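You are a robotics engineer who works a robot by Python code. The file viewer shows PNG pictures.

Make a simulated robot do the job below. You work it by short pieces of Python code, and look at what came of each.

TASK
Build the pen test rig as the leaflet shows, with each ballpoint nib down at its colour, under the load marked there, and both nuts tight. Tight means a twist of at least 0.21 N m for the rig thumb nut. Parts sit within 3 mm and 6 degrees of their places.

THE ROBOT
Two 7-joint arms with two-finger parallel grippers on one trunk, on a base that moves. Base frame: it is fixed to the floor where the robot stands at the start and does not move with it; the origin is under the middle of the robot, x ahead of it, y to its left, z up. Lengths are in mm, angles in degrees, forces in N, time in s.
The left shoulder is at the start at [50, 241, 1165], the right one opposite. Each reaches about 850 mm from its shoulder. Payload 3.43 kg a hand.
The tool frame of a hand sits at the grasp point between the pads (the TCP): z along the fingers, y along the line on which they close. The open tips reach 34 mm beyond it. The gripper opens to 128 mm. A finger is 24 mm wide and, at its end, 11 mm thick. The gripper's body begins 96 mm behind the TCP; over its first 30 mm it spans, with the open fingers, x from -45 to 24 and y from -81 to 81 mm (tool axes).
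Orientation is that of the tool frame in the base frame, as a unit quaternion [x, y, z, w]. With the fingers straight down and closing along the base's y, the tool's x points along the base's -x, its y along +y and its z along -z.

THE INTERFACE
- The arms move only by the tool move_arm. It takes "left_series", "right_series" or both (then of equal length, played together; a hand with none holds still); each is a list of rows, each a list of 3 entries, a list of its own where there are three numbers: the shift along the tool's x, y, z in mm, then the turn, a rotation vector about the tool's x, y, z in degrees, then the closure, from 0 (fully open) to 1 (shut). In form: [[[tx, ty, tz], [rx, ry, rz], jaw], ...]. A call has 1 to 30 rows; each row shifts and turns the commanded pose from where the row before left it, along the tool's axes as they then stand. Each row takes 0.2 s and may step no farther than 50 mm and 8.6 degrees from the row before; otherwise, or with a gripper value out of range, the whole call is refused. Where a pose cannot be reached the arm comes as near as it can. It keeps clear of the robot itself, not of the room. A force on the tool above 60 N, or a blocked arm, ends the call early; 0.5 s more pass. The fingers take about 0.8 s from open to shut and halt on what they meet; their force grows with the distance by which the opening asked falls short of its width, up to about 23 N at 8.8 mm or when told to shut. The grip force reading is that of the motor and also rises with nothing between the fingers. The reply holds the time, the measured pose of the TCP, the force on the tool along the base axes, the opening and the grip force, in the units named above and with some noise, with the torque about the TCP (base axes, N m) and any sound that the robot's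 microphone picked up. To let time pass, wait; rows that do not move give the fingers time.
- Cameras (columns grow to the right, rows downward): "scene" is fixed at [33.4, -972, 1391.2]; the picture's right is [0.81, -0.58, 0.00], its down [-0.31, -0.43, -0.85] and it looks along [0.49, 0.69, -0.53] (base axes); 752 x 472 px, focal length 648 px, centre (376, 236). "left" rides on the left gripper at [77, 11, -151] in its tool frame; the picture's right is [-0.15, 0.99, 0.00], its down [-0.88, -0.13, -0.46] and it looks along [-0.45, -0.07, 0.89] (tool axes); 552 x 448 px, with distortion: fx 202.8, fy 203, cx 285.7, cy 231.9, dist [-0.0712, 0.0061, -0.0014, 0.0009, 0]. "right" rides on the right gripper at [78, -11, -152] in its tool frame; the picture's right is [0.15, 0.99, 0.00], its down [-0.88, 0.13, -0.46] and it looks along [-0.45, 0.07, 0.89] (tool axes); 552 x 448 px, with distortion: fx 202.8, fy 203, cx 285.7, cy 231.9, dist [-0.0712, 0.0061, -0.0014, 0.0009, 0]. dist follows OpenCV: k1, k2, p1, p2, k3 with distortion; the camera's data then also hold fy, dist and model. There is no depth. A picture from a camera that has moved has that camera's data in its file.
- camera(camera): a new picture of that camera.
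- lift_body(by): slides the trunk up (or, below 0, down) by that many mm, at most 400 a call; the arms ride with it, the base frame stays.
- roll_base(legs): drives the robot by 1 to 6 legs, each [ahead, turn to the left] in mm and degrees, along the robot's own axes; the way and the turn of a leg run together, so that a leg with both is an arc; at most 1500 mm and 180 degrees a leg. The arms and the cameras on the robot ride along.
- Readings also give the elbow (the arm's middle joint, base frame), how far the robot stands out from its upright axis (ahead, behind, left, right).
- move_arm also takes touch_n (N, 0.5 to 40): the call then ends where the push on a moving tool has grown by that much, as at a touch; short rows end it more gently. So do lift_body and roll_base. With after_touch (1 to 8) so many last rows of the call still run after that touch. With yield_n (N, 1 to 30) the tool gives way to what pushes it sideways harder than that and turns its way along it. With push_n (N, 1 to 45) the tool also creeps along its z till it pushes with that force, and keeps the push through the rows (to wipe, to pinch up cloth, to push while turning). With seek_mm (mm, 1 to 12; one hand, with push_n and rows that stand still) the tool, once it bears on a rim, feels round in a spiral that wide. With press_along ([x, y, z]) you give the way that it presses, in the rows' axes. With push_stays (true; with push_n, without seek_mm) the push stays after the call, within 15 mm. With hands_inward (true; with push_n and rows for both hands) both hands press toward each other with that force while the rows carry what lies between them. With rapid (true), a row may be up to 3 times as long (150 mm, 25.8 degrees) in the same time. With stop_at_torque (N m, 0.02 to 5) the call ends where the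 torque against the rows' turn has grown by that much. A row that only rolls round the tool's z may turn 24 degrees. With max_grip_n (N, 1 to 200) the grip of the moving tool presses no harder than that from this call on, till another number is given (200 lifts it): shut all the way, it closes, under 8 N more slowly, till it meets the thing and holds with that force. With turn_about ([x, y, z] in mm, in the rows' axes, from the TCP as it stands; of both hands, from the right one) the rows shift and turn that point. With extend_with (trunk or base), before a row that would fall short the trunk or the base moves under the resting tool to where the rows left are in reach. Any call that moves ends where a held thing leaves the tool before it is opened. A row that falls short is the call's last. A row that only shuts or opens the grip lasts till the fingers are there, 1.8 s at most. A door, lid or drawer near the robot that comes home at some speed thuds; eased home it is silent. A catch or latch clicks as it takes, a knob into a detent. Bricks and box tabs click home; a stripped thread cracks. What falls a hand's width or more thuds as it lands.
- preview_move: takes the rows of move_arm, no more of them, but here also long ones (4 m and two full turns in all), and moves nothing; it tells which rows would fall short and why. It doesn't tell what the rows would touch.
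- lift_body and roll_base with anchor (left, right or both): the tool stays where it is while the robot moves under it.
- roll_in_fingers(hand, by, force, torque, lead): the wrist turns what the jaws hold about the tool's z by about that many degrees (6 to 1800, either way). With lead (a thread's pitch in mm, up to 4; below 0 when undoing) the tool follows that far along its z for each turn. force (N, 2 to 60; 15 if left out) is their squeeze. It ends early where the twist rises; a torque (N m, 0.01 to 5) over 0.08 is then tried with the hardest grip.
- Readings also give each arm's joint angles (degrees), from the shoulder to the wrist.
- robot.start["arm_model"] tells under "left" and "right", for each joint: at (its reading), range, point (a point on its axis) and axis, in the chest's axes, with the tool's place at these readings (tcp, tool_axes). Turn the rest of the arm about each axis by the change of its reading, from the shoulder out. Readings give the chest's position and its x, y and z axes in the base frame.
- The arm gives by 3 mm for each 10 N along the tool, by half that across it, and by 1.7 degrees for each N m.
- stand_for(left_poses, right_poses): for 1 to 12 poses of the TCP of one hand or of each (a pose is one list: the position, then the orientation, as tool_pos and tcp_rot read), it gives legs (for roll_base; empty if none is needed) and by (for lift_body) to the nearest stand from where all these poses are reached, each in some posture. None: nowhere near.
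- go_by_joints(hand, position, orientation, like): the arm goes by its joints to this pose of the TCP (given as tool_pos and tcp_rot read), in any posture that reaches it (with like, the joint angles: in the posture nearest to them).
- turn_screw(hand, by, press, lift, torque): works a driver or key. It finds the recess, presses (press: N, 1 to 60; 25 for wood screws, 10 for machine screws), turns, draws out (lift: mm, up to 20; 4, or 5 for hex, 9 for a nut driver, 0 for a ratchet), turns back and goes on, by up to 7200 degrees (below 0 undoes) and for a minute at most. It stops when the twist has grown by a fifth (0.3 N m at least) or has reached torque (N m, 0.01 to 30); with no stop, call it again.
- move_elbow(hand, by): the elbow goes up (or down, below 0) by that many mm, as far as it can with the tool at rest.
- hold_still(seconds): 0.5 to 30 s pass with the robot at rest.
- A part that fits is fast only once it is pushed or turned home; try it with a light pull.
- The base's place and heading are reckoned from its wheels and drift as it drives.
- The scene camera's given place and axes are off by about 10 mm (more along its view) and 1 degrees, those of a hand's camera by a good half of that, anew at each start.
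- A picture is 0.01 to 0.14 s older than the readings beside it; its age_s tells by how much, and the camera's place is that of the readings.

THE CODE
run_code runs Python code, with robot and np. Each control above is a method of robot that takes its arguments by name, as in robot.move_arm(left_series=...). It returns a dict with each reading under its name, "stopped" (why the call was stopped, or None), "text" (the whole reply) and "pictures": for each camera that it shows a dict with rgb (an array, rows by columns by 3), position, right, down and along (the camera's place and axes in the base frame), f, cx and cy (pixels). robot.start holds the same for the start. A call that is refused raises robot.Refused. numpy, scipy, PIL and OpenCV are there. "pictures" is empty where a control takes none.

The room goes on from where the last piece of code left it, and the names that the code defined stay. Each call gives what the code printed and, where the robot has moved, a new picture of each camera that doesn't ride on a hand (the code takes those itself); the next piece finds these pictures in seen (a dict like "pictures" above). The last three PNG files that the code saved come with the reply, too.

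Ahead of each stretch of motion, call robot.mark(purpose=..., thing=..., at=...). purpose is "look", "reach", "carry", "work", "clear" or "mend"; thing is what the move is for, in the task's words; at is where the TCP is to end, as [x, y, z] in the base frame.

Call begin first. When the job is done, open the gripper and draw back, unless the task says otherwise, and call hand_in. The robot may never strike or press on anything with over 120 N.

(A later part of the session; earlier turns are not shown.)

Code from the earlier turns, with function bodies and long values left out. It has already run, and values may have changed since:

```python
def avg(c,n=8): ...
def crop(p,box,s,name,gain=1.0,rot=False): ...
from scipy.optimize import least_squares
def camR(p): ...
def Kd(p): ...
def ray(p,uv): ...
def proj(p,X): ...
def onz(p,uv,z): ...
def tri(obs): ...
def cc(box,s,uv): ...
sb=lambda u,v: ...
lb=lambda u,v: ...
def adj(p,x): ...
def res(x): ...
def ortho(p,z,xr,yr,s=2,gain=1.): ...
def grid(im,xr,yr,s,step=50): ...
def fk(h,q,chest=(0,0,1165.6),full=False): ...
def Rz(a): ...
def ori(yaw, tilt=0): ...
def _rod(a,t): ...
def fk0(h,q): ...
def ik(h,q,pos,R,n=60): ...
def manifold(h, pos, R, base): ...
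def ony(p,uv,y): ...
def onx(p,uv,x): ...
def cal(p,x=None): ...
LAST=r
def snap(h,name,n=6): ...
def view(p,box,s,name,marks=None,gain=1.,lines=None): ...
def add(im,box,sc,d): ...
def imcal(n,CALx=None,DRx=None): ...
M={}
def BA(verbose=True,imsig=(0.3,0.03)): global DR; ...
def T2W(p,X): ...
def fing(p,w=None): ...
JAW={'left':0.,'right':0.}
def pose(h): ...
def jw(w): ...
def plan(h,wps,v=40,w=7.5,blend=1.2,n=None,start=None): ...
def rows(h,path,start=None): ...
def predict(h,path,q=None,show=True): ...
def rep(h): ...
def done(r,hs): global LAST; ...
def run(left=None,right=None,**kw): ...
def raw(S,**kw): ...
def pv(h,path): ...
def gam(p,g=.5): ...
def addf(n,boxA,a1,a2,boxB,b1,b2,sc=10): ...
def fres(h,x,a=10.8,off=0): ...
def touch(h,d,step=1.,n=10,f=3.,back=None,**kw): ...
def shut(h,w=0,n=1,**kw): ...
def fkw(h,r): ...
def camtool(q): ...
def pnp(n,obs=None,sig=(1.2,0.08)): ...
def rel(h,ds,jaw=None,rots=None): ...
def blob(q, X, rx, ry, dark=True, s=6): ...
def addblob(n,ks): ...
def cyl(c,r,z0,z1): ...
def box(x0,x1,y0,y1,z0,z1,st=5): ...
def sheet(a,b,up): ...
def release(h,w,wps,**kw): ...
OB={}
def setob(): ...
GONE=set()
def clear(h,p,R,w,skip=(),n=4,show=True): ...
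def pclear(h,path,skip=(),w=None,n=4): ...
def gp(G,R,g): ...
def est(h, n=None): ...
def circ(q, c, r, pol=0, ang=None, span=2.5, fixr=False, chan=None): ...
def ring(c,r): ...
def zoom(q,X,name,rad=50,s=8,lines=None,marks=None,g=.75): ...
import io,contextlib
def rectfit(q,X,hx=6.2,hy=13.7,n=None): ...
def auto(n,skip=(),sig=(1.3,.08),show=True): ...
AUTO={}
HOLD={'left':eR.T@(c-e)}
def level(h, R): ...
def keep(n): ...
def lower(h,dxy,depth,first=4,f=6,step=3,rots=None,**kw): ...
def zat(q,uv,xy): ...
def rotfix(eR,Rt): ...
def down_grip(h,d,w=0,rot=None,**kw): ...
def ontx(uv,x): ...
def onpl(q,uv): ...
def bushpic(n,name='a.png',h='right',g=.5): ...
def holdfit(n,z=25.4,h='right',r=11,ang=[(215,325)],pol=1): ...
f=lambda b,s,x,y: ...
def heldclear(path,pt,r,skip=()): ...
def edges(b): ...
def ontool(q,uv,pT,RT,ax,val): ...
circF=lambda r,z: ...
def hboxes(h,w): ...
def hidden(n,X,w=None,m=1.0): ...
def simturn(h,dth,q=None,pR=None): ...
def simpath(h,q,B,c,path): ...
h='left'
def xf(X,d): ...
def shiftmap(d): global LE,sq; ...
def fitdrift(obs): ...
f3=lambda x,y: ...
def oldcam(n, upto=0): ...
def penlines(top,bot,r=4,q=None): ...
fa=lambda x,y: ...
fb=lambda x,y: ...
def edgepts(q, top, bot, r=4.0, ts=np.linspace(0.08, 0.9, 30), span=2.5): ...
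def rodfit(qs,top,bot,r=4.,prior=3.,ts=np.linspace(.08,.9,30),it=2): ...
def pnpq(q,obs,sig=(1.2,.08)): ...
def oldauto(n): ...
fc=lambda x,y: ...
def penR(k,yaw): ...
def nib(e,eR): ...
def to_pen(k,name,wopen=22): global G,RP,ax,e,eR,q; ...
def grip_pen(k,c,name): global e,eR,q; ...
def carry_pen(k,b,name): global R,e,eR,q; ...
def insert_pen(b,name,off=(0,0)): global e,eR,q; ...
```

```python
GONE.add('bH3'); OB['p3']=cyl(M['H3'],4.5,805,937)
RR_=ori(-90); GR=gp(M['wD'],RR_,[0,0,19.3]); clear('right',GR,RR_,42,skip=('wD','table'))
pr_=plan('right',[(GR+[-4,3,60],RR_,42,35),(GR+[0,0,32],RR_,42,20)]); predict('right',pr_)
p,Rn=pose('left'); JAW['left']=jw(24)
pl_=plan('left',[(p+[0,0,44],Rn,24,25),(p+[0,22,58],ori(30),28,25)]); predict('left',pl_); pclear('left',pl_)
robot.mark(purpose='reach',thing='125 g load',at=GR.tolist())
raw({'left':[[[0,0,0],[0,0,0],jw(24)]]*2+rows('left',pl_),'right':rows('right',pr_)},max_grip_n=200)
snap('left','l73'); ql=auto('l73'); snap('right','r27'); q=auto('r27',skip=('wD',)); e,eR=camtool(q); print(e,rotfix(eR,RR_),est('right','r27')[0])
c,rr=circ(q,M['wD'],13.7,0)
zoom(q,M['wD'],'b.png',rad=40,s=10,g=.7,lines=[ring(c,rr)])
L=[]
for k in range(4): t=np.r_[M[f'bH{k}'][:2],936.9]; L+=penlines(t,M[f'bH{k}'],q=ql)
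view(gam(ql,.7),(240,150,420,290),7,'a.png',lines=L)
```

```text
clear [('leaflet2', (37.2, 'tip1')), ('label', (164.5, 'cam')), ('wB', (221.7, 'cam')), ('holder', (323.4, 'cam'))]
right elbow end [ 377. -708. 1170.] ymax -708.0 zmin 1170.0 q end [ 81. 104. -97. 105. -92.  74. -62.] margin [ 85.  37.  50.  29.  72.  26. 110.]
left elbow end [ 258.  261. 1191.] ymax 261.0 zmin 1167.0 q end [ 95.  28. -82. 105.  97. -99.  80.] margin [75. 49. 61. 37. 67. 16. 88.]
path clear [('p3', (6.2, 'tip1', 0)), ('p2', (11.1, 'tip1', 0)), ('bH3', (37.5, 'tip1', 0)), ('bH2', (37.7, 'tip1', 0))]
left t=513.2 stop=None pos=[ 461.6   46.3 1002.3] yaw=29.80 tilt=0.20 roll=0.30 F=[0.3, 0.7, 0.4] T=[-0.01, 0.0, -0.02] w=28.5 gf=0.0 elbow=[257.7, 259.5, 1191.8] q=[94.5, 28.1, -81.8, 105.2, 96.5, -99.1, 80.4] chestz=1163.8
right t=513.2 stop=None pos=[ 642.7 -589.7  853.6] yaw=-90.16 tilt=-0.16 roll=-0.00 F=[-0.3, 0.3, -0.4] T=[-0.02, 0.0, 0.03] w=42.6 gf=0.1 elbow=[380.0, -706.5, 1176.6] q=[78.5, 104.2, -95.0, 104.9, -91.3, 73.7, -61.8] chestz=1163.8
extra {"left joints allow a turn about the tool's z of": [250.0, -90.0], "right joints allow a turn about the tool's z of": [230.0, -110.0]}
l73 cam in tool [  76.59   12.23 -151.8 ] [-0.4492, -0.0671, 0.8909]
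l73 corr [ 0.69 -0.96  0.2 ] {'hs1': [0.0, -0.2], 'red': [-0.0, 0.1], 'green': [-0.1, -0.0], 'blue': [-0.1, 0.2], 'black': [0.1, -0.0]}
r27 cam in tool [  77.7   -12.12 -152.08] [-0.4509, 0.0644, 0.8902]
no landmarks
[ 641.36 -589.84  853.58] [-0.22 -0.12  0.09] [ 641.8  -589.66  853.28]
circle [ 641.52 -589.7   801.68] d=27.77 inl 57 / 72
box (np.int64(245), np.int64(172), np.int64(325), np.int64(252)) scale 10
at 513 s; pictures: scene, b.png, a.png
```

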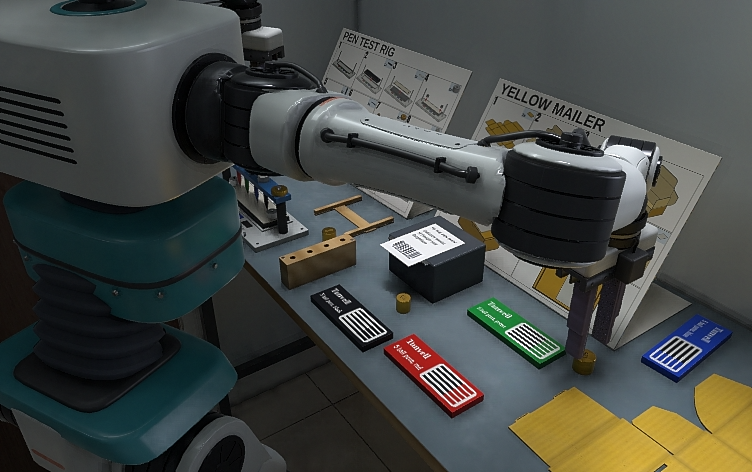

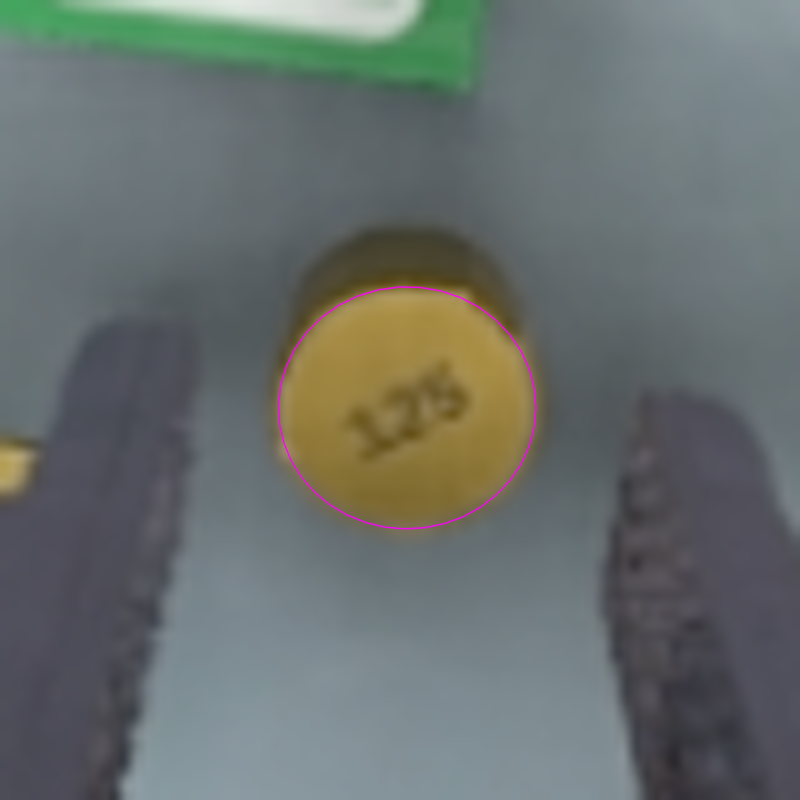

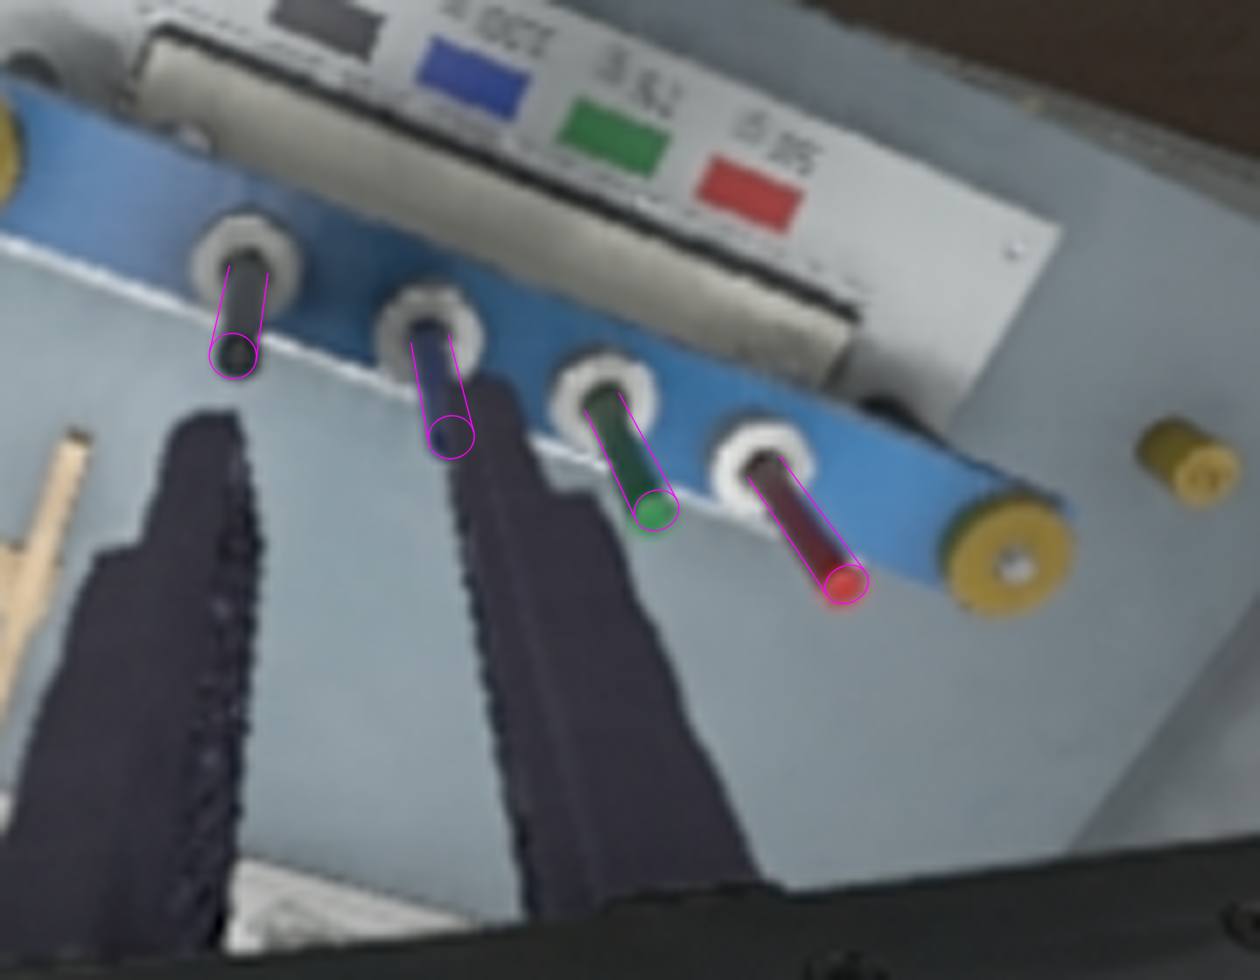

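```python
cD=c.copy()
for k in (0,1,3):
    cc_,_=circ(ql,np.r_[M[f'bH{k}'][:2],936.9],4,0,span=1.6); M[f't{k}']=cc_
for n,k in [('l72',2),('l71',2),('l68',1),('l67',1),('l64',0),('l63',0)]:
    with contextlib.redirect_stdout(io.StringIO()): qq=auto(n)
    print(n,k,end=' '); circ(qq,np.r_[M[f'bH{k}'][:2],936.9],4,0,span=1.8)
RL=ori(88); GL=gp(M['wL'],RL,[0,0,19.3]); clear('left',GL,RL,34,skip=('wL','table'))
pl_=plan('left',[(np.array([452,190,995.]),ori(62),32,42),(GL+[2,-18,105],ori(85),34,42),(GL+[0,0,34],RL,34,25)]); Q,E=predict('left',pl_); pclear('left',pl_)
print(E.round(0)[-6:])
Q2,E2=predict('left',plan('left',[(GL,RL,34)],start=(GL+[0,0,34],RL)),q=Q[-1])
for n in ('l46','l53','l48'):
    pass
q46=oldcam('l46'); view(gam(q46,.7),(400,0,552,100),6,'a.png')
```

```text
circle [462.72 145.47 936.9 ] d=7.15 inl 55 / 72
circle [462.83 105.8  936.9 ] d=7.63 inl 51 / 72
circle [462.73  26.72 936.9 ] d=7.71 inl 72 / 72
l72 2 circle [463.4   65.78 936.9 ] d=7.72 inl 58 / 72
l71 2 circle [462.52  65.72 936.9 ] d=7.74 inl 52 / 72
l68 1 circle [463.26 105.25 936.9 ] d=7.58 inl 51 / 72
l67 1 circle [462.27 105.2  936.9 ] d=7.01 inl 58 / 72
l64 0 circle [462.22 146.67 936.9 ] d=7.54 inl 54 / 72
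l63 0 circle [462.23 146.32 936.9 ] d=8.07 inl 43 / 72
clear [('wall', (26.0, 'body')), ('p0', (53.0, 'cam')), ('base', (58.9, 'tip-1')), ('nutLp', (62.8, 'body'))]
left elbow end [ 140.  318. 1129.] ymax 319.0 zmin 1129.0 q end [ 80.  52. -89.  86.  84. -83.  95.] margin [75. 53. 58. 39. 68. 16. 77.]
path clear [('wL', (20.5, 'tip1', 11)), ('p0', (25.8, 'tip-1', 3)), ('wall', (26.0, 'body', 11)), ('p1', (27.4, 'tip-1', 2))]
[[ 153.  316. 1165.]
 [ 144.  319. 1157.]
 [ 140.  319. 1149.]
 [ 139.  319. 1141.]
 [ 140.  318. 1133.]
 [ 140.  318. 1129.]]
left elbow end [ 143.  315. 1116.] ymax 317.0 zmin 1116.0 q end [ 77.  51. -90.  84.  83. -79.  94.] margin [91. 74. 57. 58. 80. 33. 78.]
at 513 s; pictures: a.png
```

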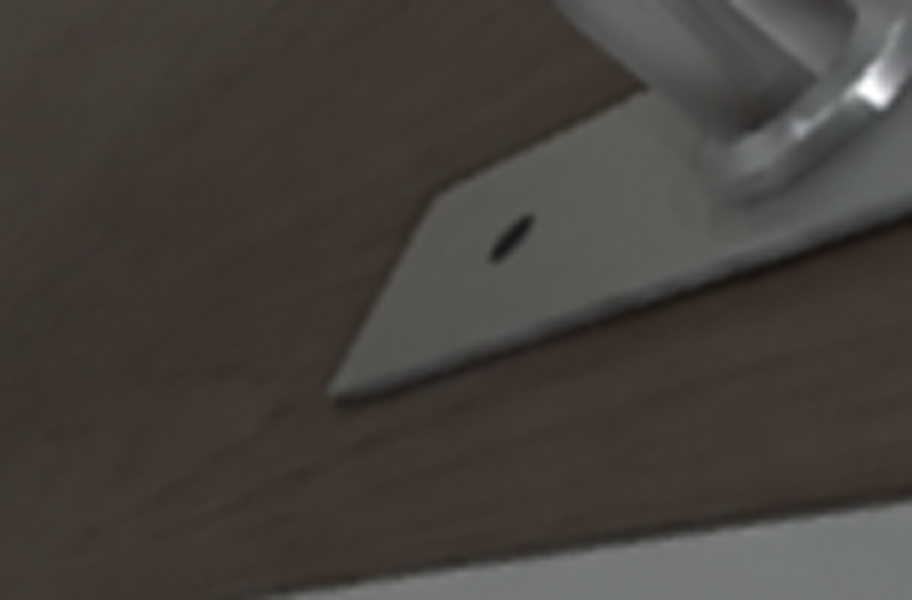

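```python
M['t0']=np.array([462.4,146.1,936.9]); M['t1']=np.array([462.8,105.5,936.9]); M['t2']=np.array([462.95,65.75,936.9]); M['t3']=np.array([462.73,26.7,936.9])
robot.mark(purpose='reach',thing='50 g load',at=GL.tolist())
done(robot.move_elbow(hand='left',by=60),['left'])
pl_=plan('left',[(np.array([452,190,997.]),ori(62),32,42),(GL+[2,-18,105],ori(85),34,42),(GL+[0,0,34],RL,34,25)]); Q,E=predict('left',pl_)
dd=gp(cD,RR_,[0,0,19.3])-e; print(dd)
SR=rel('right',[dd*[.7,.7,.3],dd*[.3,.3,.35],dd*[0,0,.22],dd*[0,0,.13]],rots=[rotfix(eR,RR_)])+[[[0,0,0],[0,0,0],JAW['right']]]+[[[0,0,0],[0,0,0],1.0]]
raw({'left':rows('left',pl_),'right':SR})
snap('right','r28'); q=imcal('r28'); e,eR=camtool(q); print(e,est('right','r28')[0])
c,rr=circ(q,cD,13.8,0); HOLD['right']=eR.T@(c-e); print(HOLD['right'])
zoom(q,cD,'a.png',rad=30,s=14,g=.7,lines=[ring(c,rr),ring(c-[0,0,22],rr)])
snap('left','l74'); ql=auto('l74',skip=('wL',)); el,elR=camtool(ql); print(el,rotfix(elR,RL),est('left','l74')[0])
cL,rL=circ(ql,M['wL'],9.6,0)
zoom(ql,cL,'b.png',rad=30,s=14,g=.7,lines=[ring(cL,rL),ring(cL-[0,0,22],rL)])
```

```text
left t=514.2 stop=None pos=[ 461.7   46.1 1002.1] yaw=29.80 tilt=0.20 roll=0.30 F=[0.1, -0.1, 0.3] T=[0.0, 0.05, 0.01] w=28.5 gf=0.1 elbow=[245.5, 253.9, 1250.7] q=[108.6, 28.0, -98.2, 105.2, 105.7, -86.8, 78.0] chestz=1163.7
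left elbow end [ 150.  316. 1176.] ymax 316.0 zmin 1176.0 q end [  95.   51. -111.   86.   95.  -73.   94.] margin [61. 53. 36. 39. 58. 27. 77.]
[  0.16   0.14 -32.61]
left t=517.0 stop=None pos=[438.3 303.7 854.5] yaw=88.06 tilt=0.00 roll=0.00 F=[-0.3, 0.3, 0.4] T=[0.01, 0.0, 0.01] w=34.6 gf=0.1 elbow=[153.1, 315.3, 1177.4] q=[95.1, 50.5, -110.9, 85.7, 94.8, -73.3, 94.6] chestz=1163.9
right t=517.0 stop=None pos=[ 642.1 -589.9  820.3] yaw=-89.68 tilt=0.24 roll=0.24 F=[-0.6, 0.1, -0.5] T=[-0.03, 0.0, 0.02] w=28.1 gf=23.2 elbow=[385.2, -701.0, 1170.5] q=[77.6, 102.3, -100.1, 103.6, -93.0, 67.6, -61.3] chestz=1163.9
extra {"left joints allow a turn about the tool's z of": [260.0, -80.0], "right joints allow a turn about the tool's z of": [230.0, -110.0]}
r28 cam in tool [  77.72  -12.31 -153.59] [-0.4501, 0.0665, 0.8904]
[ 640.92 -589.89  821.74] [ 641.5  -589.8   820.76]
circle [ 641.34 -590.82  801.68] d=28.29 inl 51 / 72
[-0.89  0.32 20.07]
box (np.int64(256), np.int64(195), np.int64(316), np.int64(255)) scale 14
l74 cam in tool [  77.73   11.37 -152.  ] [-0.4494, -0.0662, 0.8909]
l74 corr [ 1.94 -0.63  0.04] {'scr_FL': [0.0, -0.2], 'nutLtop': [-0.3, -0.0], 'red': [0.6, 0.3]}
[439.87 302.23 855.47] [ 0.04 -0.07  0.1 ] [438.49 302.84 855.05]
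circle [437.96 304.04 801.96] d=18.89 inl 72 / 72
box (np.int64(261), np.int64(181), np.int64(321), np.int64(241)) scale 14
at 517 s; pictures: scene, a.png, b.png
```

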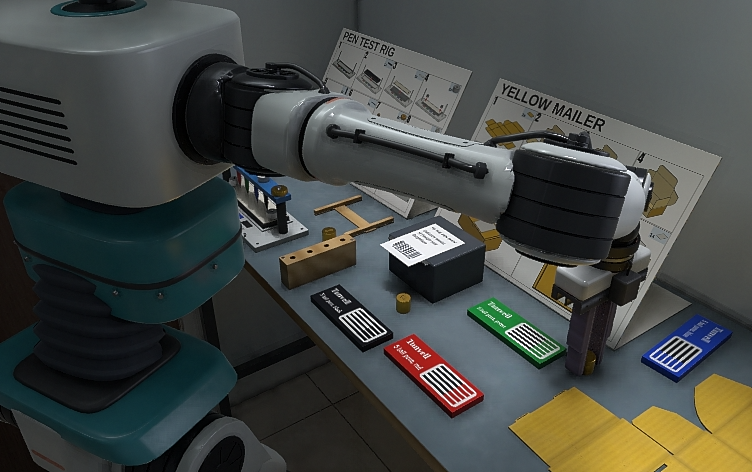

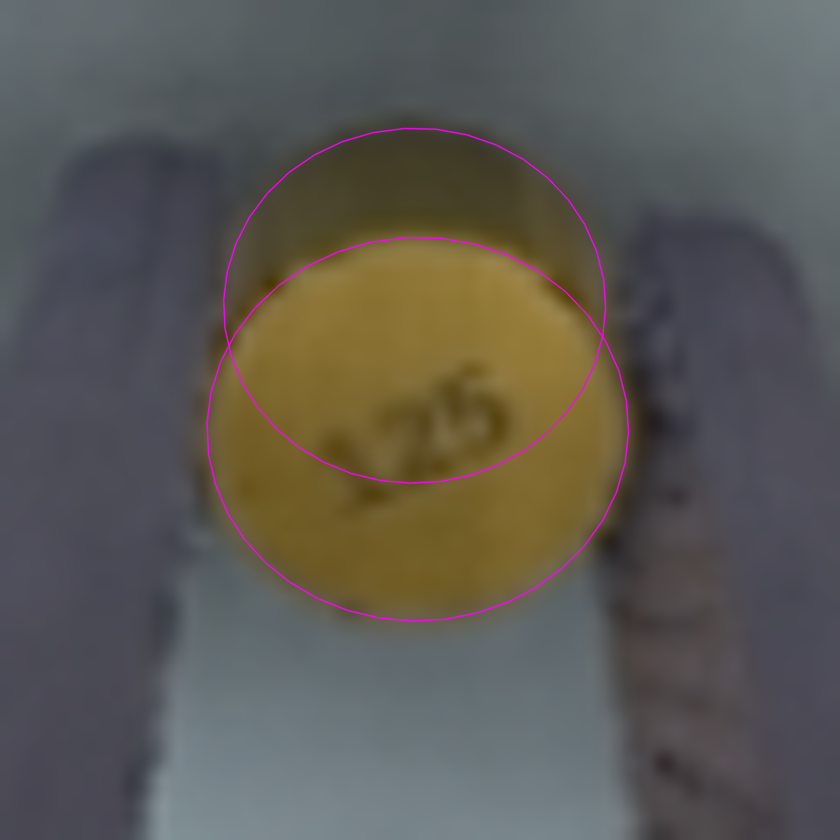

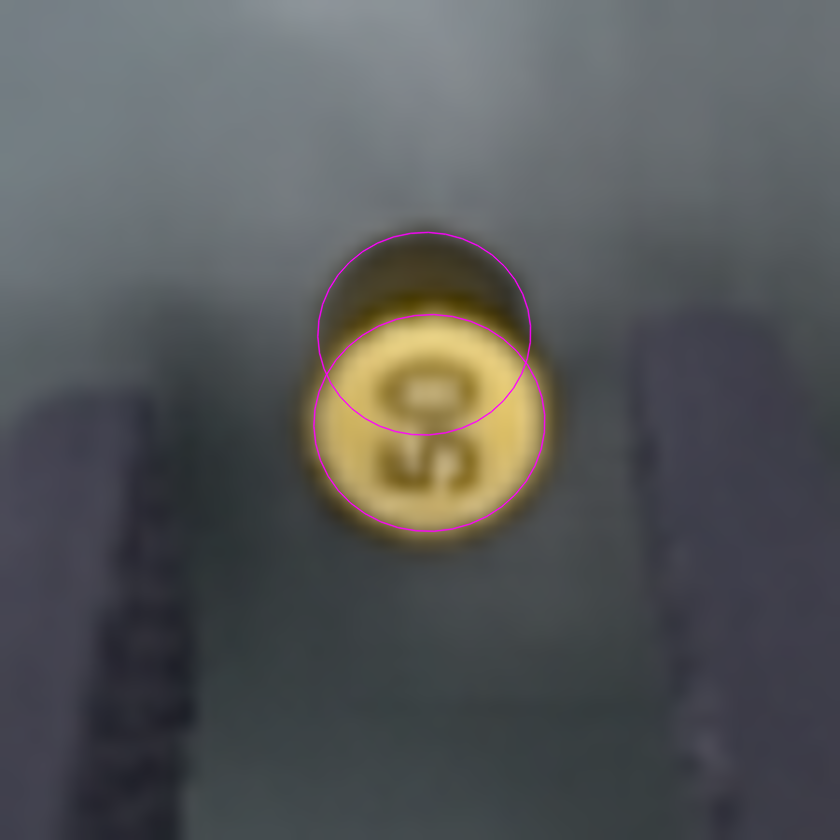

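```python
HOLD['right']=np.array([-0.55,0.15,19.3]); LH=22.0; GONE.add('wD'); setob()
p,_=pose('right'); R=ori(-88)
tg=gp(M['t3']+[0,0,LH+6],R,HOLD['right'])
pr_=plan('right',[(p+[-2,3,35],R,None,22),(p+[-40,110,135],R,None,45),(tg+[12,-45,22],R,None,48),(tg+[0,0,10],R,None,22),(tg,R,None,9)])
predict('right',pr_); pclear('right',pr_,w=28); heldclear(pr_,[HOLD['right']+[0,0,z] for z in (8,14)],14,skip=('table',)); print(len(pr_))
dd=gp(cL,RL,[0,0,19.3])-el; print(dd)
SL=rel('left',[dd*[.7,.7,.3],dd*[.3,.3,.35],dd*[0,0,.22],dd*[0,0,.13]],rots=[rotfix(elR,RL)])+[[[0,0,0],[0,0,0],JAW['left']]]+[[[0,0,0],[0,0,0],1.0]]
robot.mark(purpose='carry',thing='125 g load',at=(tg-[0,0,18]).tolist())
raw({'left':SL,'right':rows('right',pr_)})
h='right'; snap(h,'r29'); q=auto('r29'); e,eR=camtool(q); print(e,rotfix(eR,R),'target',tg,est(h,'r29')[0])
Lc=e+eR@HOLD[h]; print('load top',Lc); circ(q,Lc,14.1,0,span=1.5)
for k in (0,1,2): circ(q,M[f't{k}'],4,0,span=1.6)
L=[ring(Lc,14.1),ring(Lc-[0,0,22],14.3)]
for k in range(4): L+=penlines(M[f't{k}'],M[f'bH{k}'],q=q)
view(gam(q,.65),(225,60,345,260),5,'a.png',lines=L)
snap('left','l75'); ql=auto('l75',skip=('wL',)); el,elR=camtool(ql); print(el,est('left','l75')[0])
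c,rr=circ(ql,cL,9.6,0); HOLD['left']=elR.T@(c-el); print(HOLD['left'])
zoom(ql,cL,'b.png',rad=30,s=14,g=.7,lines=[ring(c,rr),ring(c-[0,0,22],rr)])
```

```text
right elbow end [ 557. -256. 1187.] ymax -256.0 zmin 1166.0 q end [ 94.   1. -84.  85. -86.  96.  20.] margin [ 75.  24.  48.  13.  71.  16. 110.]
path clear [('table', (15.3, 'tip-1', 0)), ('p3', (16.2, 'tip1', 19)), ('p2', (28.2, 'tip1', 19)), ('leaflet2', (45.6, 'tip1', 0))]
held clear [('p3', (-0.1, 19)), ('p2', (23.3, 19)), ('bH3', (55.9, 19)), ('leaflet2', (56.3, 0))]
20
[ -1.91   1.82 -34.22]
left t=521.3 stop=None pos=[436.2 303.5 821.4] yaw=87.89 tilt=0.00 roll=0.00 F=[0.0, -0.3, -0.6] T=[-0.03, 0.0, 0.02] w=18.2 gf=22.9 elbow=[153.7, 315.1, 1159.3] q=[91.1, 49.9, -111.5, 84.1, 93.1, -69.5, 94.2] chestz=1164.2
right t=521.3 stop=None pos=[465.4  29.4 985.2] yaw=-88.54 tilt=-0.24 roll=-0.08 F=[0.1, 0.0, -1.2] T=[-0.01, -0.01, 0.01] w=28.1 gf=23.0 elbow=[557.6, -257.1, 1190.3] q=[94.6, 0.9, -85.0, 84.9, -85.8, 95.2, 20.1] chestz=1164.2
extra {"left joints allow a turn about the tool's z of": [260.0, -80.0], "right joints allow a turn about the tool's z of": [150.0, -190.0]}
r29 cam in tool [  78.18  -12.34 -152.25] [-0.4513, 0.0682, 0.8897]
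r29 corr [ 0.59 -0.15  1.4 ] {'nutLtop': [0.2, -0.0], 'red': [-0.1, 0.1], 'green': [-0.2, 0.0], 'blue': [-0.1, 0.1], 'black': [0.1, -0.1]}
[465.03  29.47 986.85] [-0.25 -0.05  0.33] target [462.56  27.24 984.2 ] [464.57  29.41 985.11]
load top [465.18  29.01 967.55]
circle [465.08  29.26 967.55] d=28.18 inl 49 / 72
circle [462.88 144.7  936.9 ] d=8.35 inl 57 / 72
circle [463.01 104.62 936.9 ] d=8.42 inl 60 / 72
circle [463.72  65.65 936.9 ] d=7.18 inl 46 / 72
l75 cam in tool [  74.96   11.15 -152.2 ] [-0.4484, -0.065, 0.8915]
l75 corr [ 1.33 -1.44 -0.09] {'scr_FL': [-0.0, -0.0]}
[437.32 303.72 822.3 ] [436.06 304.22 821.59]
circle [437.55 304.68 801.96] d=18.84 inl 69 / 72
[-1.02 -0.21 20.34]
box (np.int64(259), np.int64(192), np.int64(319), np.int64(252)) scale 14
at 521 s; pictures: scene, a.png, b.png
```

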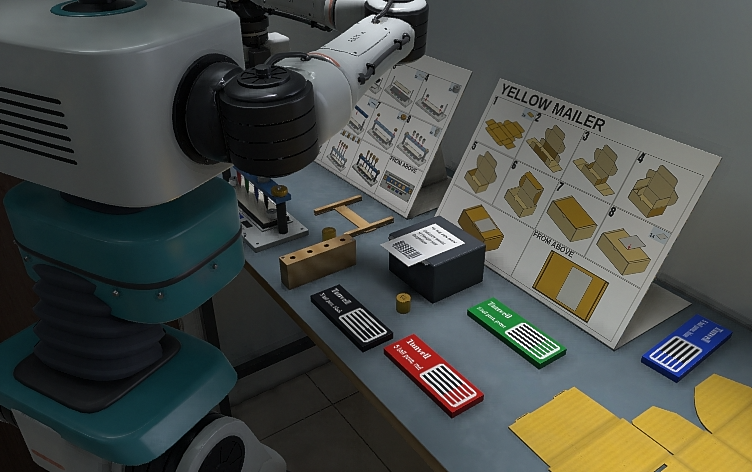

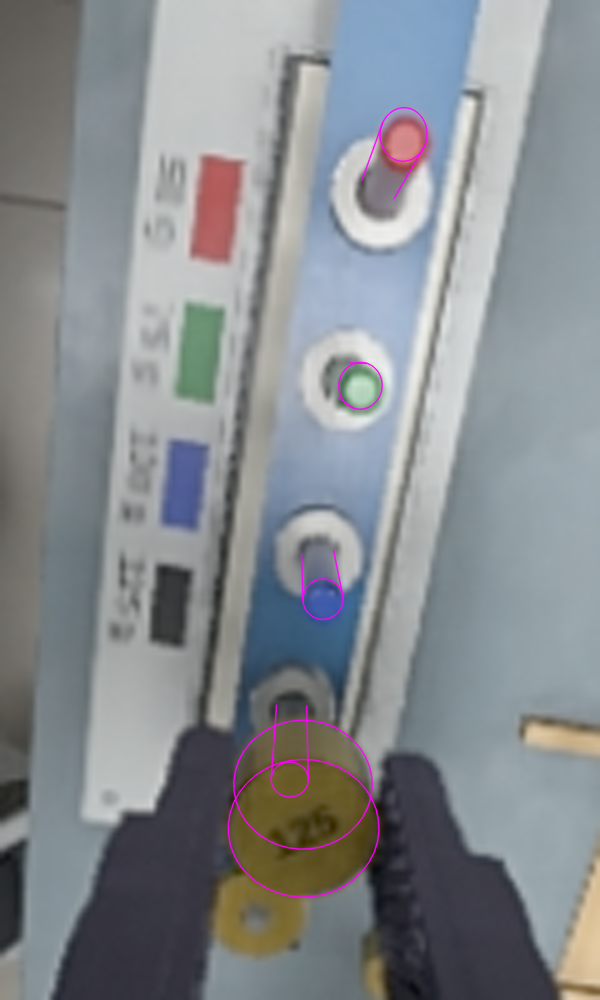

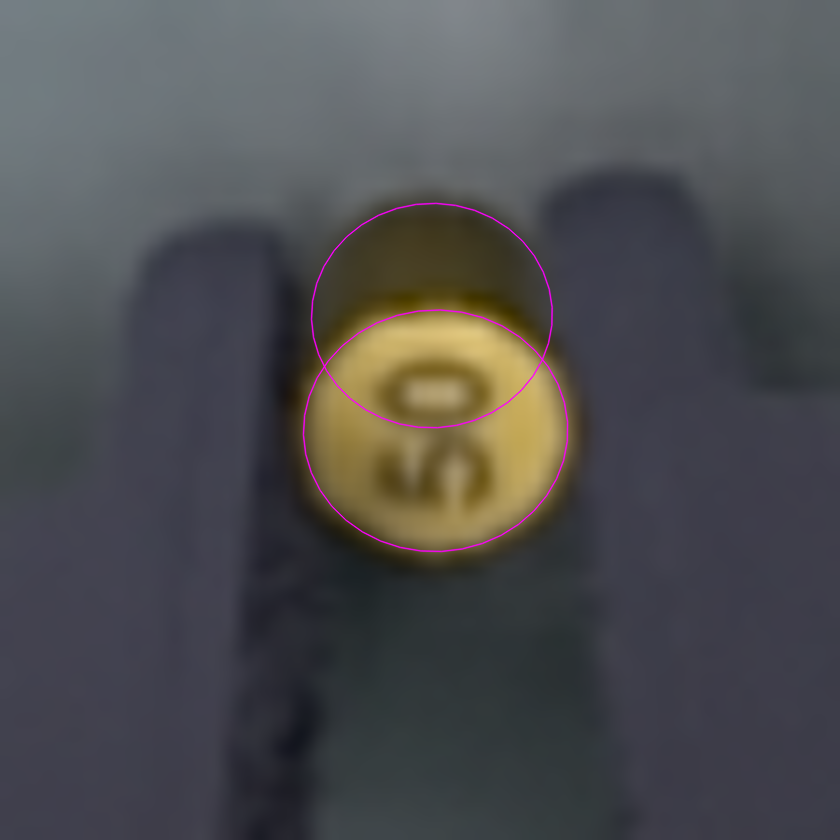

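```python
def quiet(f,*a,**k):
    s_=io.StringIO()
    with contextlib.redirect_stdout(s_): r_=f(*a,**k)
    return r_,s_.getvalue()
def measure(n,keys):
    qq,_=quiet(auto,n); got=dict(AUTO.get(n,{}))
    for k,(r_,pol,mi) in keys.items():
        if hidden(n,ring(M[k],r_*.8)[::4]).mean()>.25: continue
        (c,rr),t=quiet(circ,qq,M[k],r_,pol,span=1.7); inl=int(t.split('inl')[1].split('/')[0])
        if inl>=mi and abs(rr-r_)<.55 and np.linalg.norm(c-M[k])<2.2: got[k]=proj(qq,c)[0]
    return got
def miniBA(MS,free,prior=None):
    ns=list(MS); Q0={n:imcal(n) for n in ns}; X0=np.array([M[k] for k in free]); ps=np.array([(prior or {}).get(k,(2,2,1.5)) for k in free])
    def res(x,det=False):
        X=dict(M); X.update({k:X0[i]+x[3*i:3*i+3] for i,k in enumerate(free)}); r=[(x[:3*len(free)].reshape(-1,3)/ps).ravel()]; D={}
        for j,n in enumerate(ns):
            a=x[3*len(free)+6*j:][:6]; qq=adj(Q0[n],a); ks=list(MS[n]); d_=proj(qq,np.array([X[k] for k in ks]))-np.array([MS[n][k] for k in ks])
            r+=[d_.ravel()/.25,a/np.repeat((1.1,.08),3)]; D[n]=(qq,dict(zip(ks,d_.round(1).tolist())))
        return (X,D) if det else np.concatenate(r)
    s=least_squares(res,np.zeros(3*len(free)+6*len(ns)),loss='soft_l1'); X,D=res(s.x,True)
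    print({k:X[k].round(2).tolist() for k in free}); return X,D
TK={f't{k}':(3.9,0,40) for k in range(4)}; BK={f'bH{k}':(11.1,1,48) for k in range(4)}
avail=dict(l63=['t0'],l64=['t0'],l67=['t0','t1'],l68=['t0','t1'],l71=['t0','t1','t2'],l72=['t0','t1','t2'],l73=['t0','t1','t3'],r29=['t0','t1','t2'],l74=['t0'],l75=[])
MS={n:measure(n,{**{k:TK[k] for k in ks},**BK}) for n,ks in avail.items() if ks}
print({n:list(v) for n,v in MS.items()})
X,D=miniBA(MS,list(TK)+list(BK),prior={k:(1,1,.7) for k in BK})
for n in ('r29','l73'): print(n,D[n][1],camtool(D[n][0])[0])
```

```text
{'l63': ['red', 'green', 'blue', 'black', 't0', 'bH1', 'bH3'], 'l64': ['scr_FL', 'scr_FR', 'red', 'green', 'blue', 'black', 't0', 'bH2', 'bH3'], 'l67': ['scr_FR', 'green', 'blue', 'black', 't1'], 'l68': ['scr_FR', 'red', 'green', 'blue', 'black', 't0', 't1', 'bH0', 'bH3'], 'l71': ['hs1', 'green', 'blue', 'black', 't0', 't1', 't2'], 'l72': ['scr_FL', 'red', 'green', 'blue', 'black', 't1', 't2', 'bH0', 'bH1'], 'l73': ['hs1', 'red', 'green', 'blue', 'black', 't0', 't3'], 'r29': ['nutLtop', 'red', 'green', 'blue', 'black', 't0', 't1', 't2', 'bH0', 'bH1', 'bH2'], 'l74': ['scr_FL', 'wL', 'nutLtop', 'red']}
{'t0': [462.62, 145.34, 936.88], 't1': [463.23, 105.3, 937.03], 't2': [463.46, 66.21, 935.84], 't3': [462.66, 26.7, 936.89], 'bH0': [462.94, 145.92, 880.84], 'bH1': [462.46, 106.33, 881.05], 'bH2': [462.92, 66.02, 880.86], 'bH3': [463.43, 26.05, 881.0]}
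r29 {'nutLtop': [0.5, 0.1], 'red': [-0.0, 0.2], 'green': [-0.1, 0.2], 'blue': [-0.0, 0.4], 'black': [0.1, 0.1], 't0': [0.1, -0.2], 't1': [-0.2, -0.2], 't2': [-0.1, 0.0], 'bH0': [0.0, 0.0], 'bH1': [-0.2, -0.0], 'bH2': [0.0, -0.3]} [464.73  30.34 986.16]
l73 {'hs1': [0.0, -0.2], 'red': [-0.0, 0.1], 'green': [-0.1, -0.0], 'blue': [-0.1, 0.2], 'black': [0.1, 0.0], 't0': [-0.0, -0.0], 't3': [-0.0, 0.0]} [ 462.05   46.12 1003.13]
at 521 s; pictures: none, as the robot has not moved
```

```python
for k in list(TK)+list(BK): M[k]=X[k].copy()
for k in TK: M[k][2]=936.9
M['t2'][:2]=[463.35,65.9]
HOLD['right']=np.array([-0.35,0.1,19.3])
def loc(n,keys):
    ms=measure(n,keys); qq,_=quiet(pnp,n,[(M[k],u) for k,u in ms.items()],(1.2,.08))
    print(n,{k:(proj(qq,M[k])[0]-u).round(1).tolist() for k,u in ms.items()}); MS[n]=ms; return qq
q=D['r29'][0]; e,eR=camtool(q)
dxy=M['t3'][:2]-(e+R@HOLD[h])[:2]; print(dxy)
raw({h:rel(h,[[dxy[0]*.75,dxy[1]*.75,-2.5],[dxy[0]*.25,dxy[1]*.25,-2.3]],rots=[rotfix(eR,R)])})
snap(h,'r30'); q=loc('r30',{**{k:TK[k] for k in ('t0','t1','t2')},**BK}); e,eR=camtool(q); print(e,rotfix(eR,R),est(h,'r30')[0])
Lb=e+eR@(HOLD[h]+[0,0,LH]); print('load bottom',Lb,'off',Lb-M['t3'])
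view(gam(q,.65),(245,160,325,260),9,'a.png',lines=[ring(Lb+[0,0,22],14.1),ring(Lb,14.3)]+penlines(M['t3'],M['bH3'],q=q))
```

```text
[-2.18 -3.3 ]
right t=521.9 stop=None pos=[464.2  26.5 980.5] yaw=-87.89 tilt=-0.24 roll=-0.08 F=[0.2, 0.2, -0.9] T=[-0.04, 0.01, 0.0] w=28.1 gf=22.7 elbow=[560.4, -260.6, 1186.5] q=[94.2, 1.5, -85.3, 86.2, -86.1, 94.8, 20.2] chestz=1164.2
extra {"right joints allow a turn about the tool's z of": [150.0, -190.0]}
r30 cam in tool [  76.95  -12.31 -152.76] [-0.4521, 0.0674, 0.8894]
r30 {'red': [0.1, 0.2], 'green': [-0.1, 0.2], 'blue': [-0.0, 0.4], 'black': [0.1, 0.2], 't0': [-0.0, 0.2], 't1': [-0.0, -0.3], 't2': [-0.3, 0.0], 'bH0': [0.2, -0.5], 'bH1': [-0.0, -0.1], 'bH2': [0.1, -0.5]}
[463.17  26.6  980.87] [-0.15  0.04 -0.22] [463.25  25.87 980.73]
load bottom [463.31  26.36 939.56] off [ 0.65 -0.33  2.66]
at 522 s; pictures: scene, a.png
```

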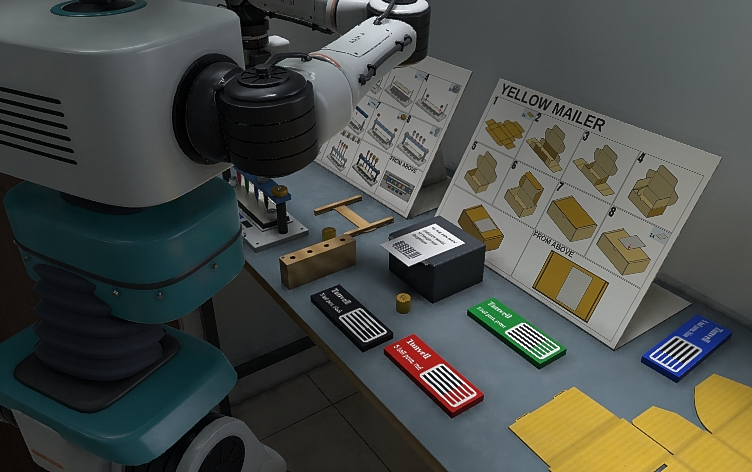

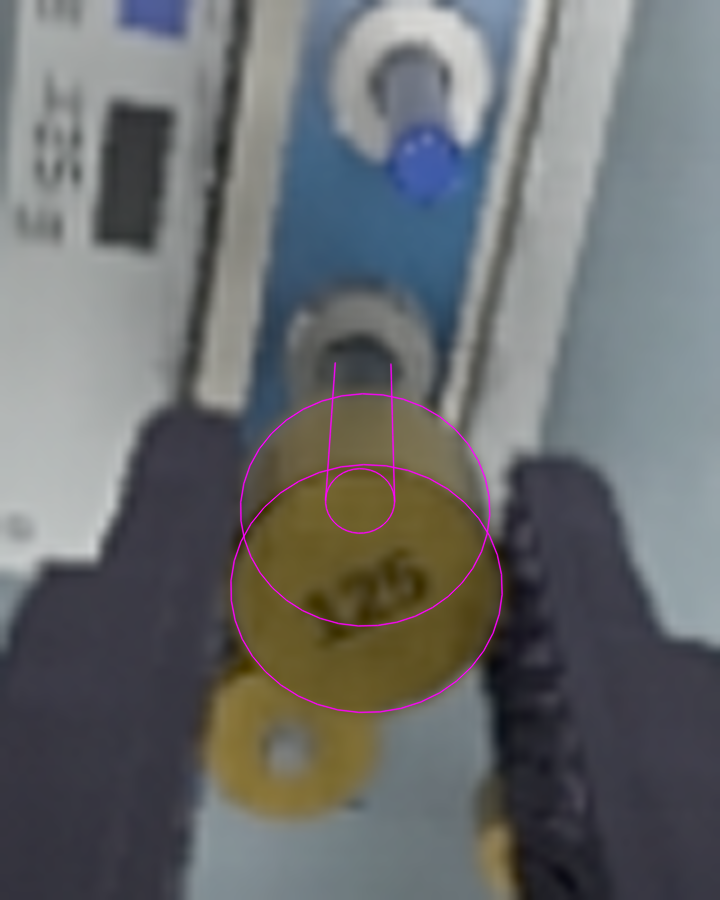

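```python
r=lower(h,(-0.55,0.2),22,first=1.0,f=3,step=2)
snap(h,'r31'); q=loc('r31',{**{k:TK[k] for k in ('t0','t1','t2')},**BK}); e,eR=camtool(q); print(e,rotfix(eR,R),est(h,'r31')[0])
Lb=e+eR@(HOLD[h]+[0,0,LH]); print('load bottom',Lb,'off',Lb-M['t3'])
view(gam(q,.65),(245,160,325,260),9,'a.png',lines=[ring(Lb+[0,0,22],14.1),ring(Lb,14.3)]+penlines(M['t3'],M['bH3'],q=q))
```

```text
right t=524.2 stop=stopped in row 9 (right hand): the force on the tool changed by as much as was asked; the commanded pose now lies on the row's line, as far along as the tool got pos=[461.5  26.6 966. ] yaw=-87.89 tilt=-0.24 roll=-0.08 F=[-0.7, 0.0, 0.3] T=[0.02, 0.0, 0.0] w=28.1 gf=23.1 elbow=[561.0, -255.2, 1181.4] q=[92.8, 1.6, -86.5, 86.5, -87.3, 93.6, 20.3] chestz=1164.1
extra {"right joints allow a turn about the tool's z of": [150.0, -190.0], 'stopped in row 9 (right hand)': "the force on the tool changed by as much as was asked; the commanded pose now lies on the row's line, as far along as the tool got"}
r31 cam in tool [  78.45   -9.55 -151.85] [-0.4514, 0.0654, 0.89]
r31 {'scr_FL': [0.1, -0.0], 'red': [0.1, 0.1], 'green': [-0.1, 0.2], 'blue': [-0.0, 0.4], 'black': [0.1, 0.2], 't0': [-0.1, -0.1], 't1': [-0.0, -0.1], 't2': [-0.8, -0.0], 'bH0': [0.2, -0.2], 'bH1': [-0.1, 0.1], 'bH2': [0.3, -0.4]}
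[463.21  27.07 966.44] [-0.09 -0.04 -0.23] [462.27  26.37 965.59]
load bottom [463.29  26.79 925.13] off [  0.63   0.09 -11.77]
at 524 s; pictures: scene, a.png
```

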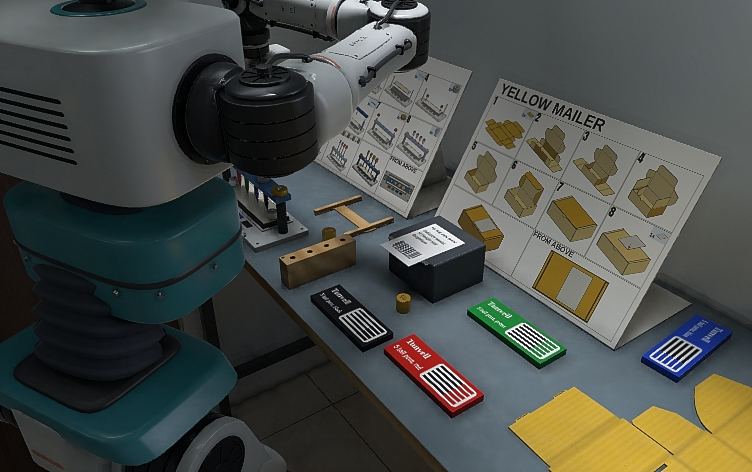

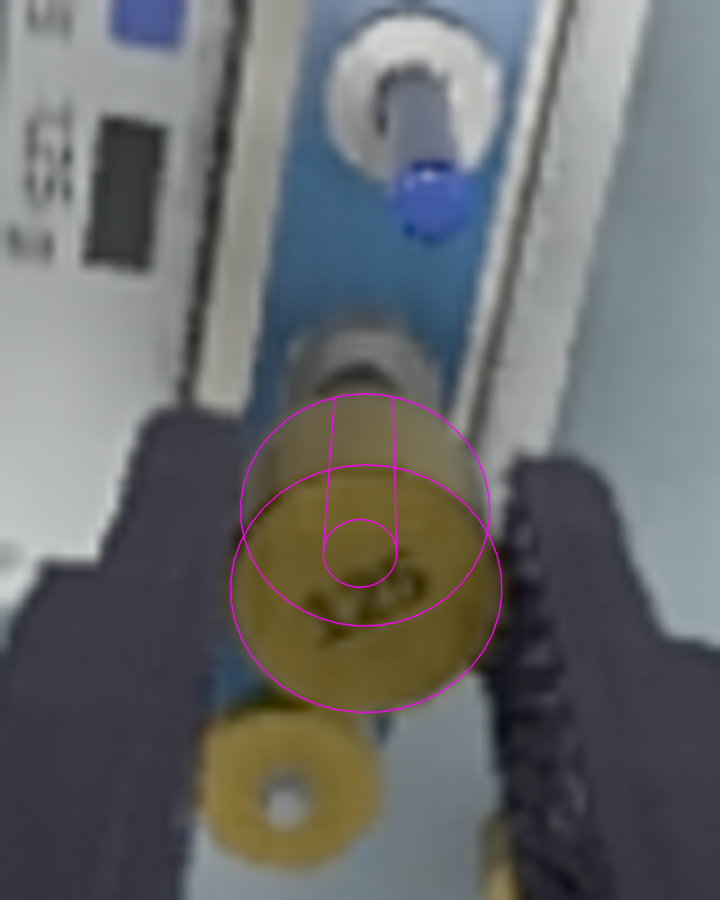

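```python
OB['L3']=cyl(M['t3'],14.6,924,947.5)
for yaw in (15,22,30,38,45):
    for dx in (0,-3):
        R_=ori(yaw); G_=gp(M['wB'],R_,[dx,0,19.3]); print(yaw,dx,clear('right',G_,R_,34,skip=('wB','table'),n=2,show=False),clear('right',G_,R_,22,skip=('wB','table'),n=1,show=False))
def cloud(h,p,R,w):
    Ps=[]
    for bn,b in hboxes(h,w).items(): Ps.append(box(*b[0],*b[1],*b[2],12))
    return p+np.vstack(Ps)@R.T
from scipy.spatial import cKDTree
def apart(pl,pr):
    n=max(len(pl),len(pr)); out=[]
    for i in range(n):
        a=pl[min(i,len(pl)-1)]; b=pr[min(i,len(pr)-1)]
        out.append(int(cKDTree(cloud('left',a[0],a[1],(1-a[2])*128)).query(cloud('right',b[0],b[1],(1-b[2])*128))[0].min()))
    print('hands apart',out)
RB=ori(30); GB=gp(M['wB'],RB,[-2.5,0,19.3]); p,Rn=pose('right'); JAW_=JAW['right']; JAW['right']=jw(42)
wr=[(p+[0,0,36],Rn,42,22),(p+[4,-55,48],ori(-78),40,42),(GB+[-8,40,120],ori(20),34,45),(GB+[-2,0,72],RB,34,35),(GB+[0,0,34],RB,34,20)]
pr_=plan('right',wr); JAW['right']=JAW_
predict('right',pr_); pclear('right',pr_,skip=('p3',)); print(len(pr_))
HOLD['left']=np.array([-0.8,0,19.7]); GONE.add('wL'); setob()
pL,RLn=pose('left'); RL=ori(85); tgL=gp(M['t0']+[0,0,LH+5],RL,HOLD['left'])
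pl_=plan('left',[(pL+[0,0,40],RLn,None,18),(pL+[6,-25,150],RL,None,30),(tgL+[-4,30,22],RL,None,30),(tgL+[0,0,10],RL,None,18),(tgL,RL,None,8)])
predict('left',pl_); pclear('left',pl_,w=19); heldclear(pl_,[HOLD['left']+[0,0,z] for z in (6,12)],10,skip=('table',)); print(len(pl_))
apart([(pL,RLn,jw(19))]+pl_,[(p,Rn,jw(42))]+pr_)
```

```text
15 0 [('label', (3.0, 'fing1')), ('holder', (109.9, 'fing1'))] [('label', (1.5, 'fing1'))]
15 -3 [('label', (5.7, 'fing1')), ('holder', (110.7, 'fing1'))] [('label', (4.2, 'fing1'))]
22 0 [('label', (5.2, 'fing1')), ('holder', (109.3, 'body'))] [('label', (3.0, 'fing1'))]
22 -3 [('label', (8.1, 'fing1')), ('holder', (110.0, 'body'))] [('label', (5.9, 'fing1'))]
30 0 [('label', (8.1, 'fing1')), ('holder', (108.3, 'body'))] [('label', (5.1, 'fing1'))]
30 -3 [('label', (10.8, 'fing1')), ('holder', (109.2, 'body'))] [('label', (7.7, 'fing1'))]
38 0 [('label', (8.8, 'fing-1')), ('holder', (108.2, 'body'))] [('label', (4.0, 'fing-1'))]
38 -3 [('label', (10.7, 'fing-1')), ('holder', (109.3, 'body'))] [('label', (5.9, 'fing-1'))]
45 0 [('label', (6.2, 'fing-1')), ('holder', (108.9, 'body'))] [('label', (2.0, 'fing-1'))]
45 -3 [('label', (8.4, 'fing-1')), ('holder', (110.2, 'body'))] [('label', (4.2, 'fing-1'))]
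right elbow end [ 498. -639. 1136.] ymax -258.0 zmin 1136.0 q end [  70.   78.  -88.  140. -106.   82. -119.] margin [74. 24. 59.  2. 58. 16. 53.]
path clear [('L3', (5.2, 'tip1', 0)), ('label', (10.8, 'tip1', 20)), ('wB', (19.9, 'tip1', 20)), ('p2', (28.6, 'tip1', 0))]
21
left elbow end [ 199.  288. 1238.] ymax 317.0 zmin 1164.0 q end [ 108.   39. -104.  101.  103.  -86.  117.] margin [60. 62. 36. 43. 59. 26. 55.]
path clear [('p0', (13.4, 'tip1', 13)), ('table', (15.2, 'tip1', 0)), ('wall', (26.1, 'body', 0)), ('p1', (26.2, 'tip-1', 13))]
held clear [('p0', (4.9, 13)), ('p1', (28.1, 13)), ('bar', (57.5, 4)), ('nutLp', (58.0, 4))]
14
hands apart [109, 110, 114, 125, 131, 136, 153, 165, 168, 171, 172, 170, 176, 194, 217, 240, 259, 277, 301, 317, 324, 326]
at 524 s; pictures: none, as the robot has not moved
```

```python
robot.mark(purpose='clear',thing='125 g load',at=(pose('right')[0]+[0,0,55]).tolist())
shut('right',42)
r=robot.lift_body(by=55); done(r,['left','right']); print(r['chest position'],r['robot x, y, heading'])
snap('right','r32'); q=loc('r32',{**{k:TK[k] for k in ('t0','t1','t2')},**BK}); e,eR=camtool(q); print(e)
c,rr=circ(q,M['t3']+[0,0,10],14.1,0)
view(gam(q,.65),(225,60,345,260),5,'a.png',lines=[ring(c,rr)])
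p,Rn=pose('right')
wr=[(p+[8,-60,0],ori(-76),40,42),(GB+[12,70,150],ori(10),34,45),(GB+[-2,4,85],RB,34,35),(GB+[0,0,34],RB,34,20)]
pr_=plan('right',wr); predict('right',pr_); pclear('right',pr_,skip=('p3',)); print(len(pr_)); pv('right',pr_)
pL,RLn=pose('left')
pl_=plan('left',[(pL+[6,-22,98],RL,None,28),(tgL+[-4,30,22],RL,None,30),(tgL+[0,0,10],RL,None,18),(tgL,RL,None,8)])
predict('left',pl_); pclear('left',pl_,w=19); heldclear(pl_,[HOLD['left']+[0,0,z] for z in (6,12)],10,skip=('table',)); print(len(pl_))
apart(pl_,pr_)
```

```text
right t=525.3 stop=None pos=[461.4  26.6 966. ] yaw=-87.89 tilt=-0.24 roll=-0.08 F=[-0.9, 0.5, -0.4] T=[-0.03, -0.03, 0.02] w=42.2 gf=0.0 elbow=[561.0, -255.2, 1181.4] q=[92.8, 1.6, -86.5, 86.5, -87.3, 93.6, 20.3] chestz=1164.2
extra {"right joints allow a turn about the tool's z of": [150.0, -190.0]}
left t=526.6 stop=None pos=[436.8 304.9 875.9] yaw=88.06 tilt=0.00 roll=0.00 F=[1.0, 1.4, -0.9] T=[0.01, -0.01, 0.01] w=18.2 gf=23.0 elbow=[154.1, 315.8, 1214.0] q=[91.0, 50.1, -111.0, 84.3, 92.9, -70.0, 94.2] chestz=1217.3
right t=526.6 stop=None pos=[ 464.1   25.8 1018.9] yaw=-87.89 tilt=-0.24 roll=-0.08 F=[0.8, 0.5, 1.1] T=[0.02, 0.03, 0.01] w=42.2 gf=0.2 elbow=[559.0, -259.0, 1233.5] q=[92.9, 1.7, -86.2, 86.6, -87.3, 93.8, 20.3] chestz=1217.3
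[133.1, -220.3, 1217.3] [135.8, -214.8, 27.4]
r32 cam in tool [  78.16  -12.17 -155.65] [-0.4517, 0.0666, 0.8896]
r32 {'nutLtop': [0.4, 0.5], 'red': [0.1, 0.2], 'green': [0.1, 0.2], 'blue': [-0.1, 0.1], 'black': [-0.0, -0.1], 't0': [-0.0, -0.4], 't1': [-0.9, -0.3], 't2': [0.2, 0.5], 'bH0': [-0.0, -0.1], 'bH1': [-0.1, -0.2]}
[ 463.69   26.18 1022.22]
circle [461.64  28.54 946.9 ] d=28.63 inl 41 / 72
right elbow end [ 507. -629. 1180.] ymax -273.0 zmin 1180.0 q end [  71.   75. -100.  136. -115.   74. -118.] margin [77. 27. 47.  5. 49. 21. 54.]
path clear [('label', (10.8, 'tip1', 19)), ('wB', (19.9, 'tip1', 19)), ('L3', (37.9, 'tip-1', 0)), ('table', (41.1, 'tip1', 19))]
20
preview every row is in reach
left elbow end [ 204.  291. 1267.] ymax 316.0 zmin 1218.0 q end [ 103.   39. -106.  102.   98.  -80.  118.] margin [66. 62. 36. 42. 65. 32. 54.]
path clear [('p0', (13.4, 'tip1', 11)), ('p1', (26.2, 'tip-1', 11)), ('wall', (27.0, 'back', 0)), ('nutLp', (56.4, 'tip-1', 2))]
held clear [('p0', (4.9, 11)), ('p1', (28.1, 11)), ('bH0', (60.9, 11)), ('bar', (61.9, 1))]
12
hands apart [109, 116, 127, 142, 148, 149, 151, 155, 160, 164, 181, 202, 225, 248, 269, 289, 307, 315, 323, 326]
at 527 s; pictures: scene, a.png
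```

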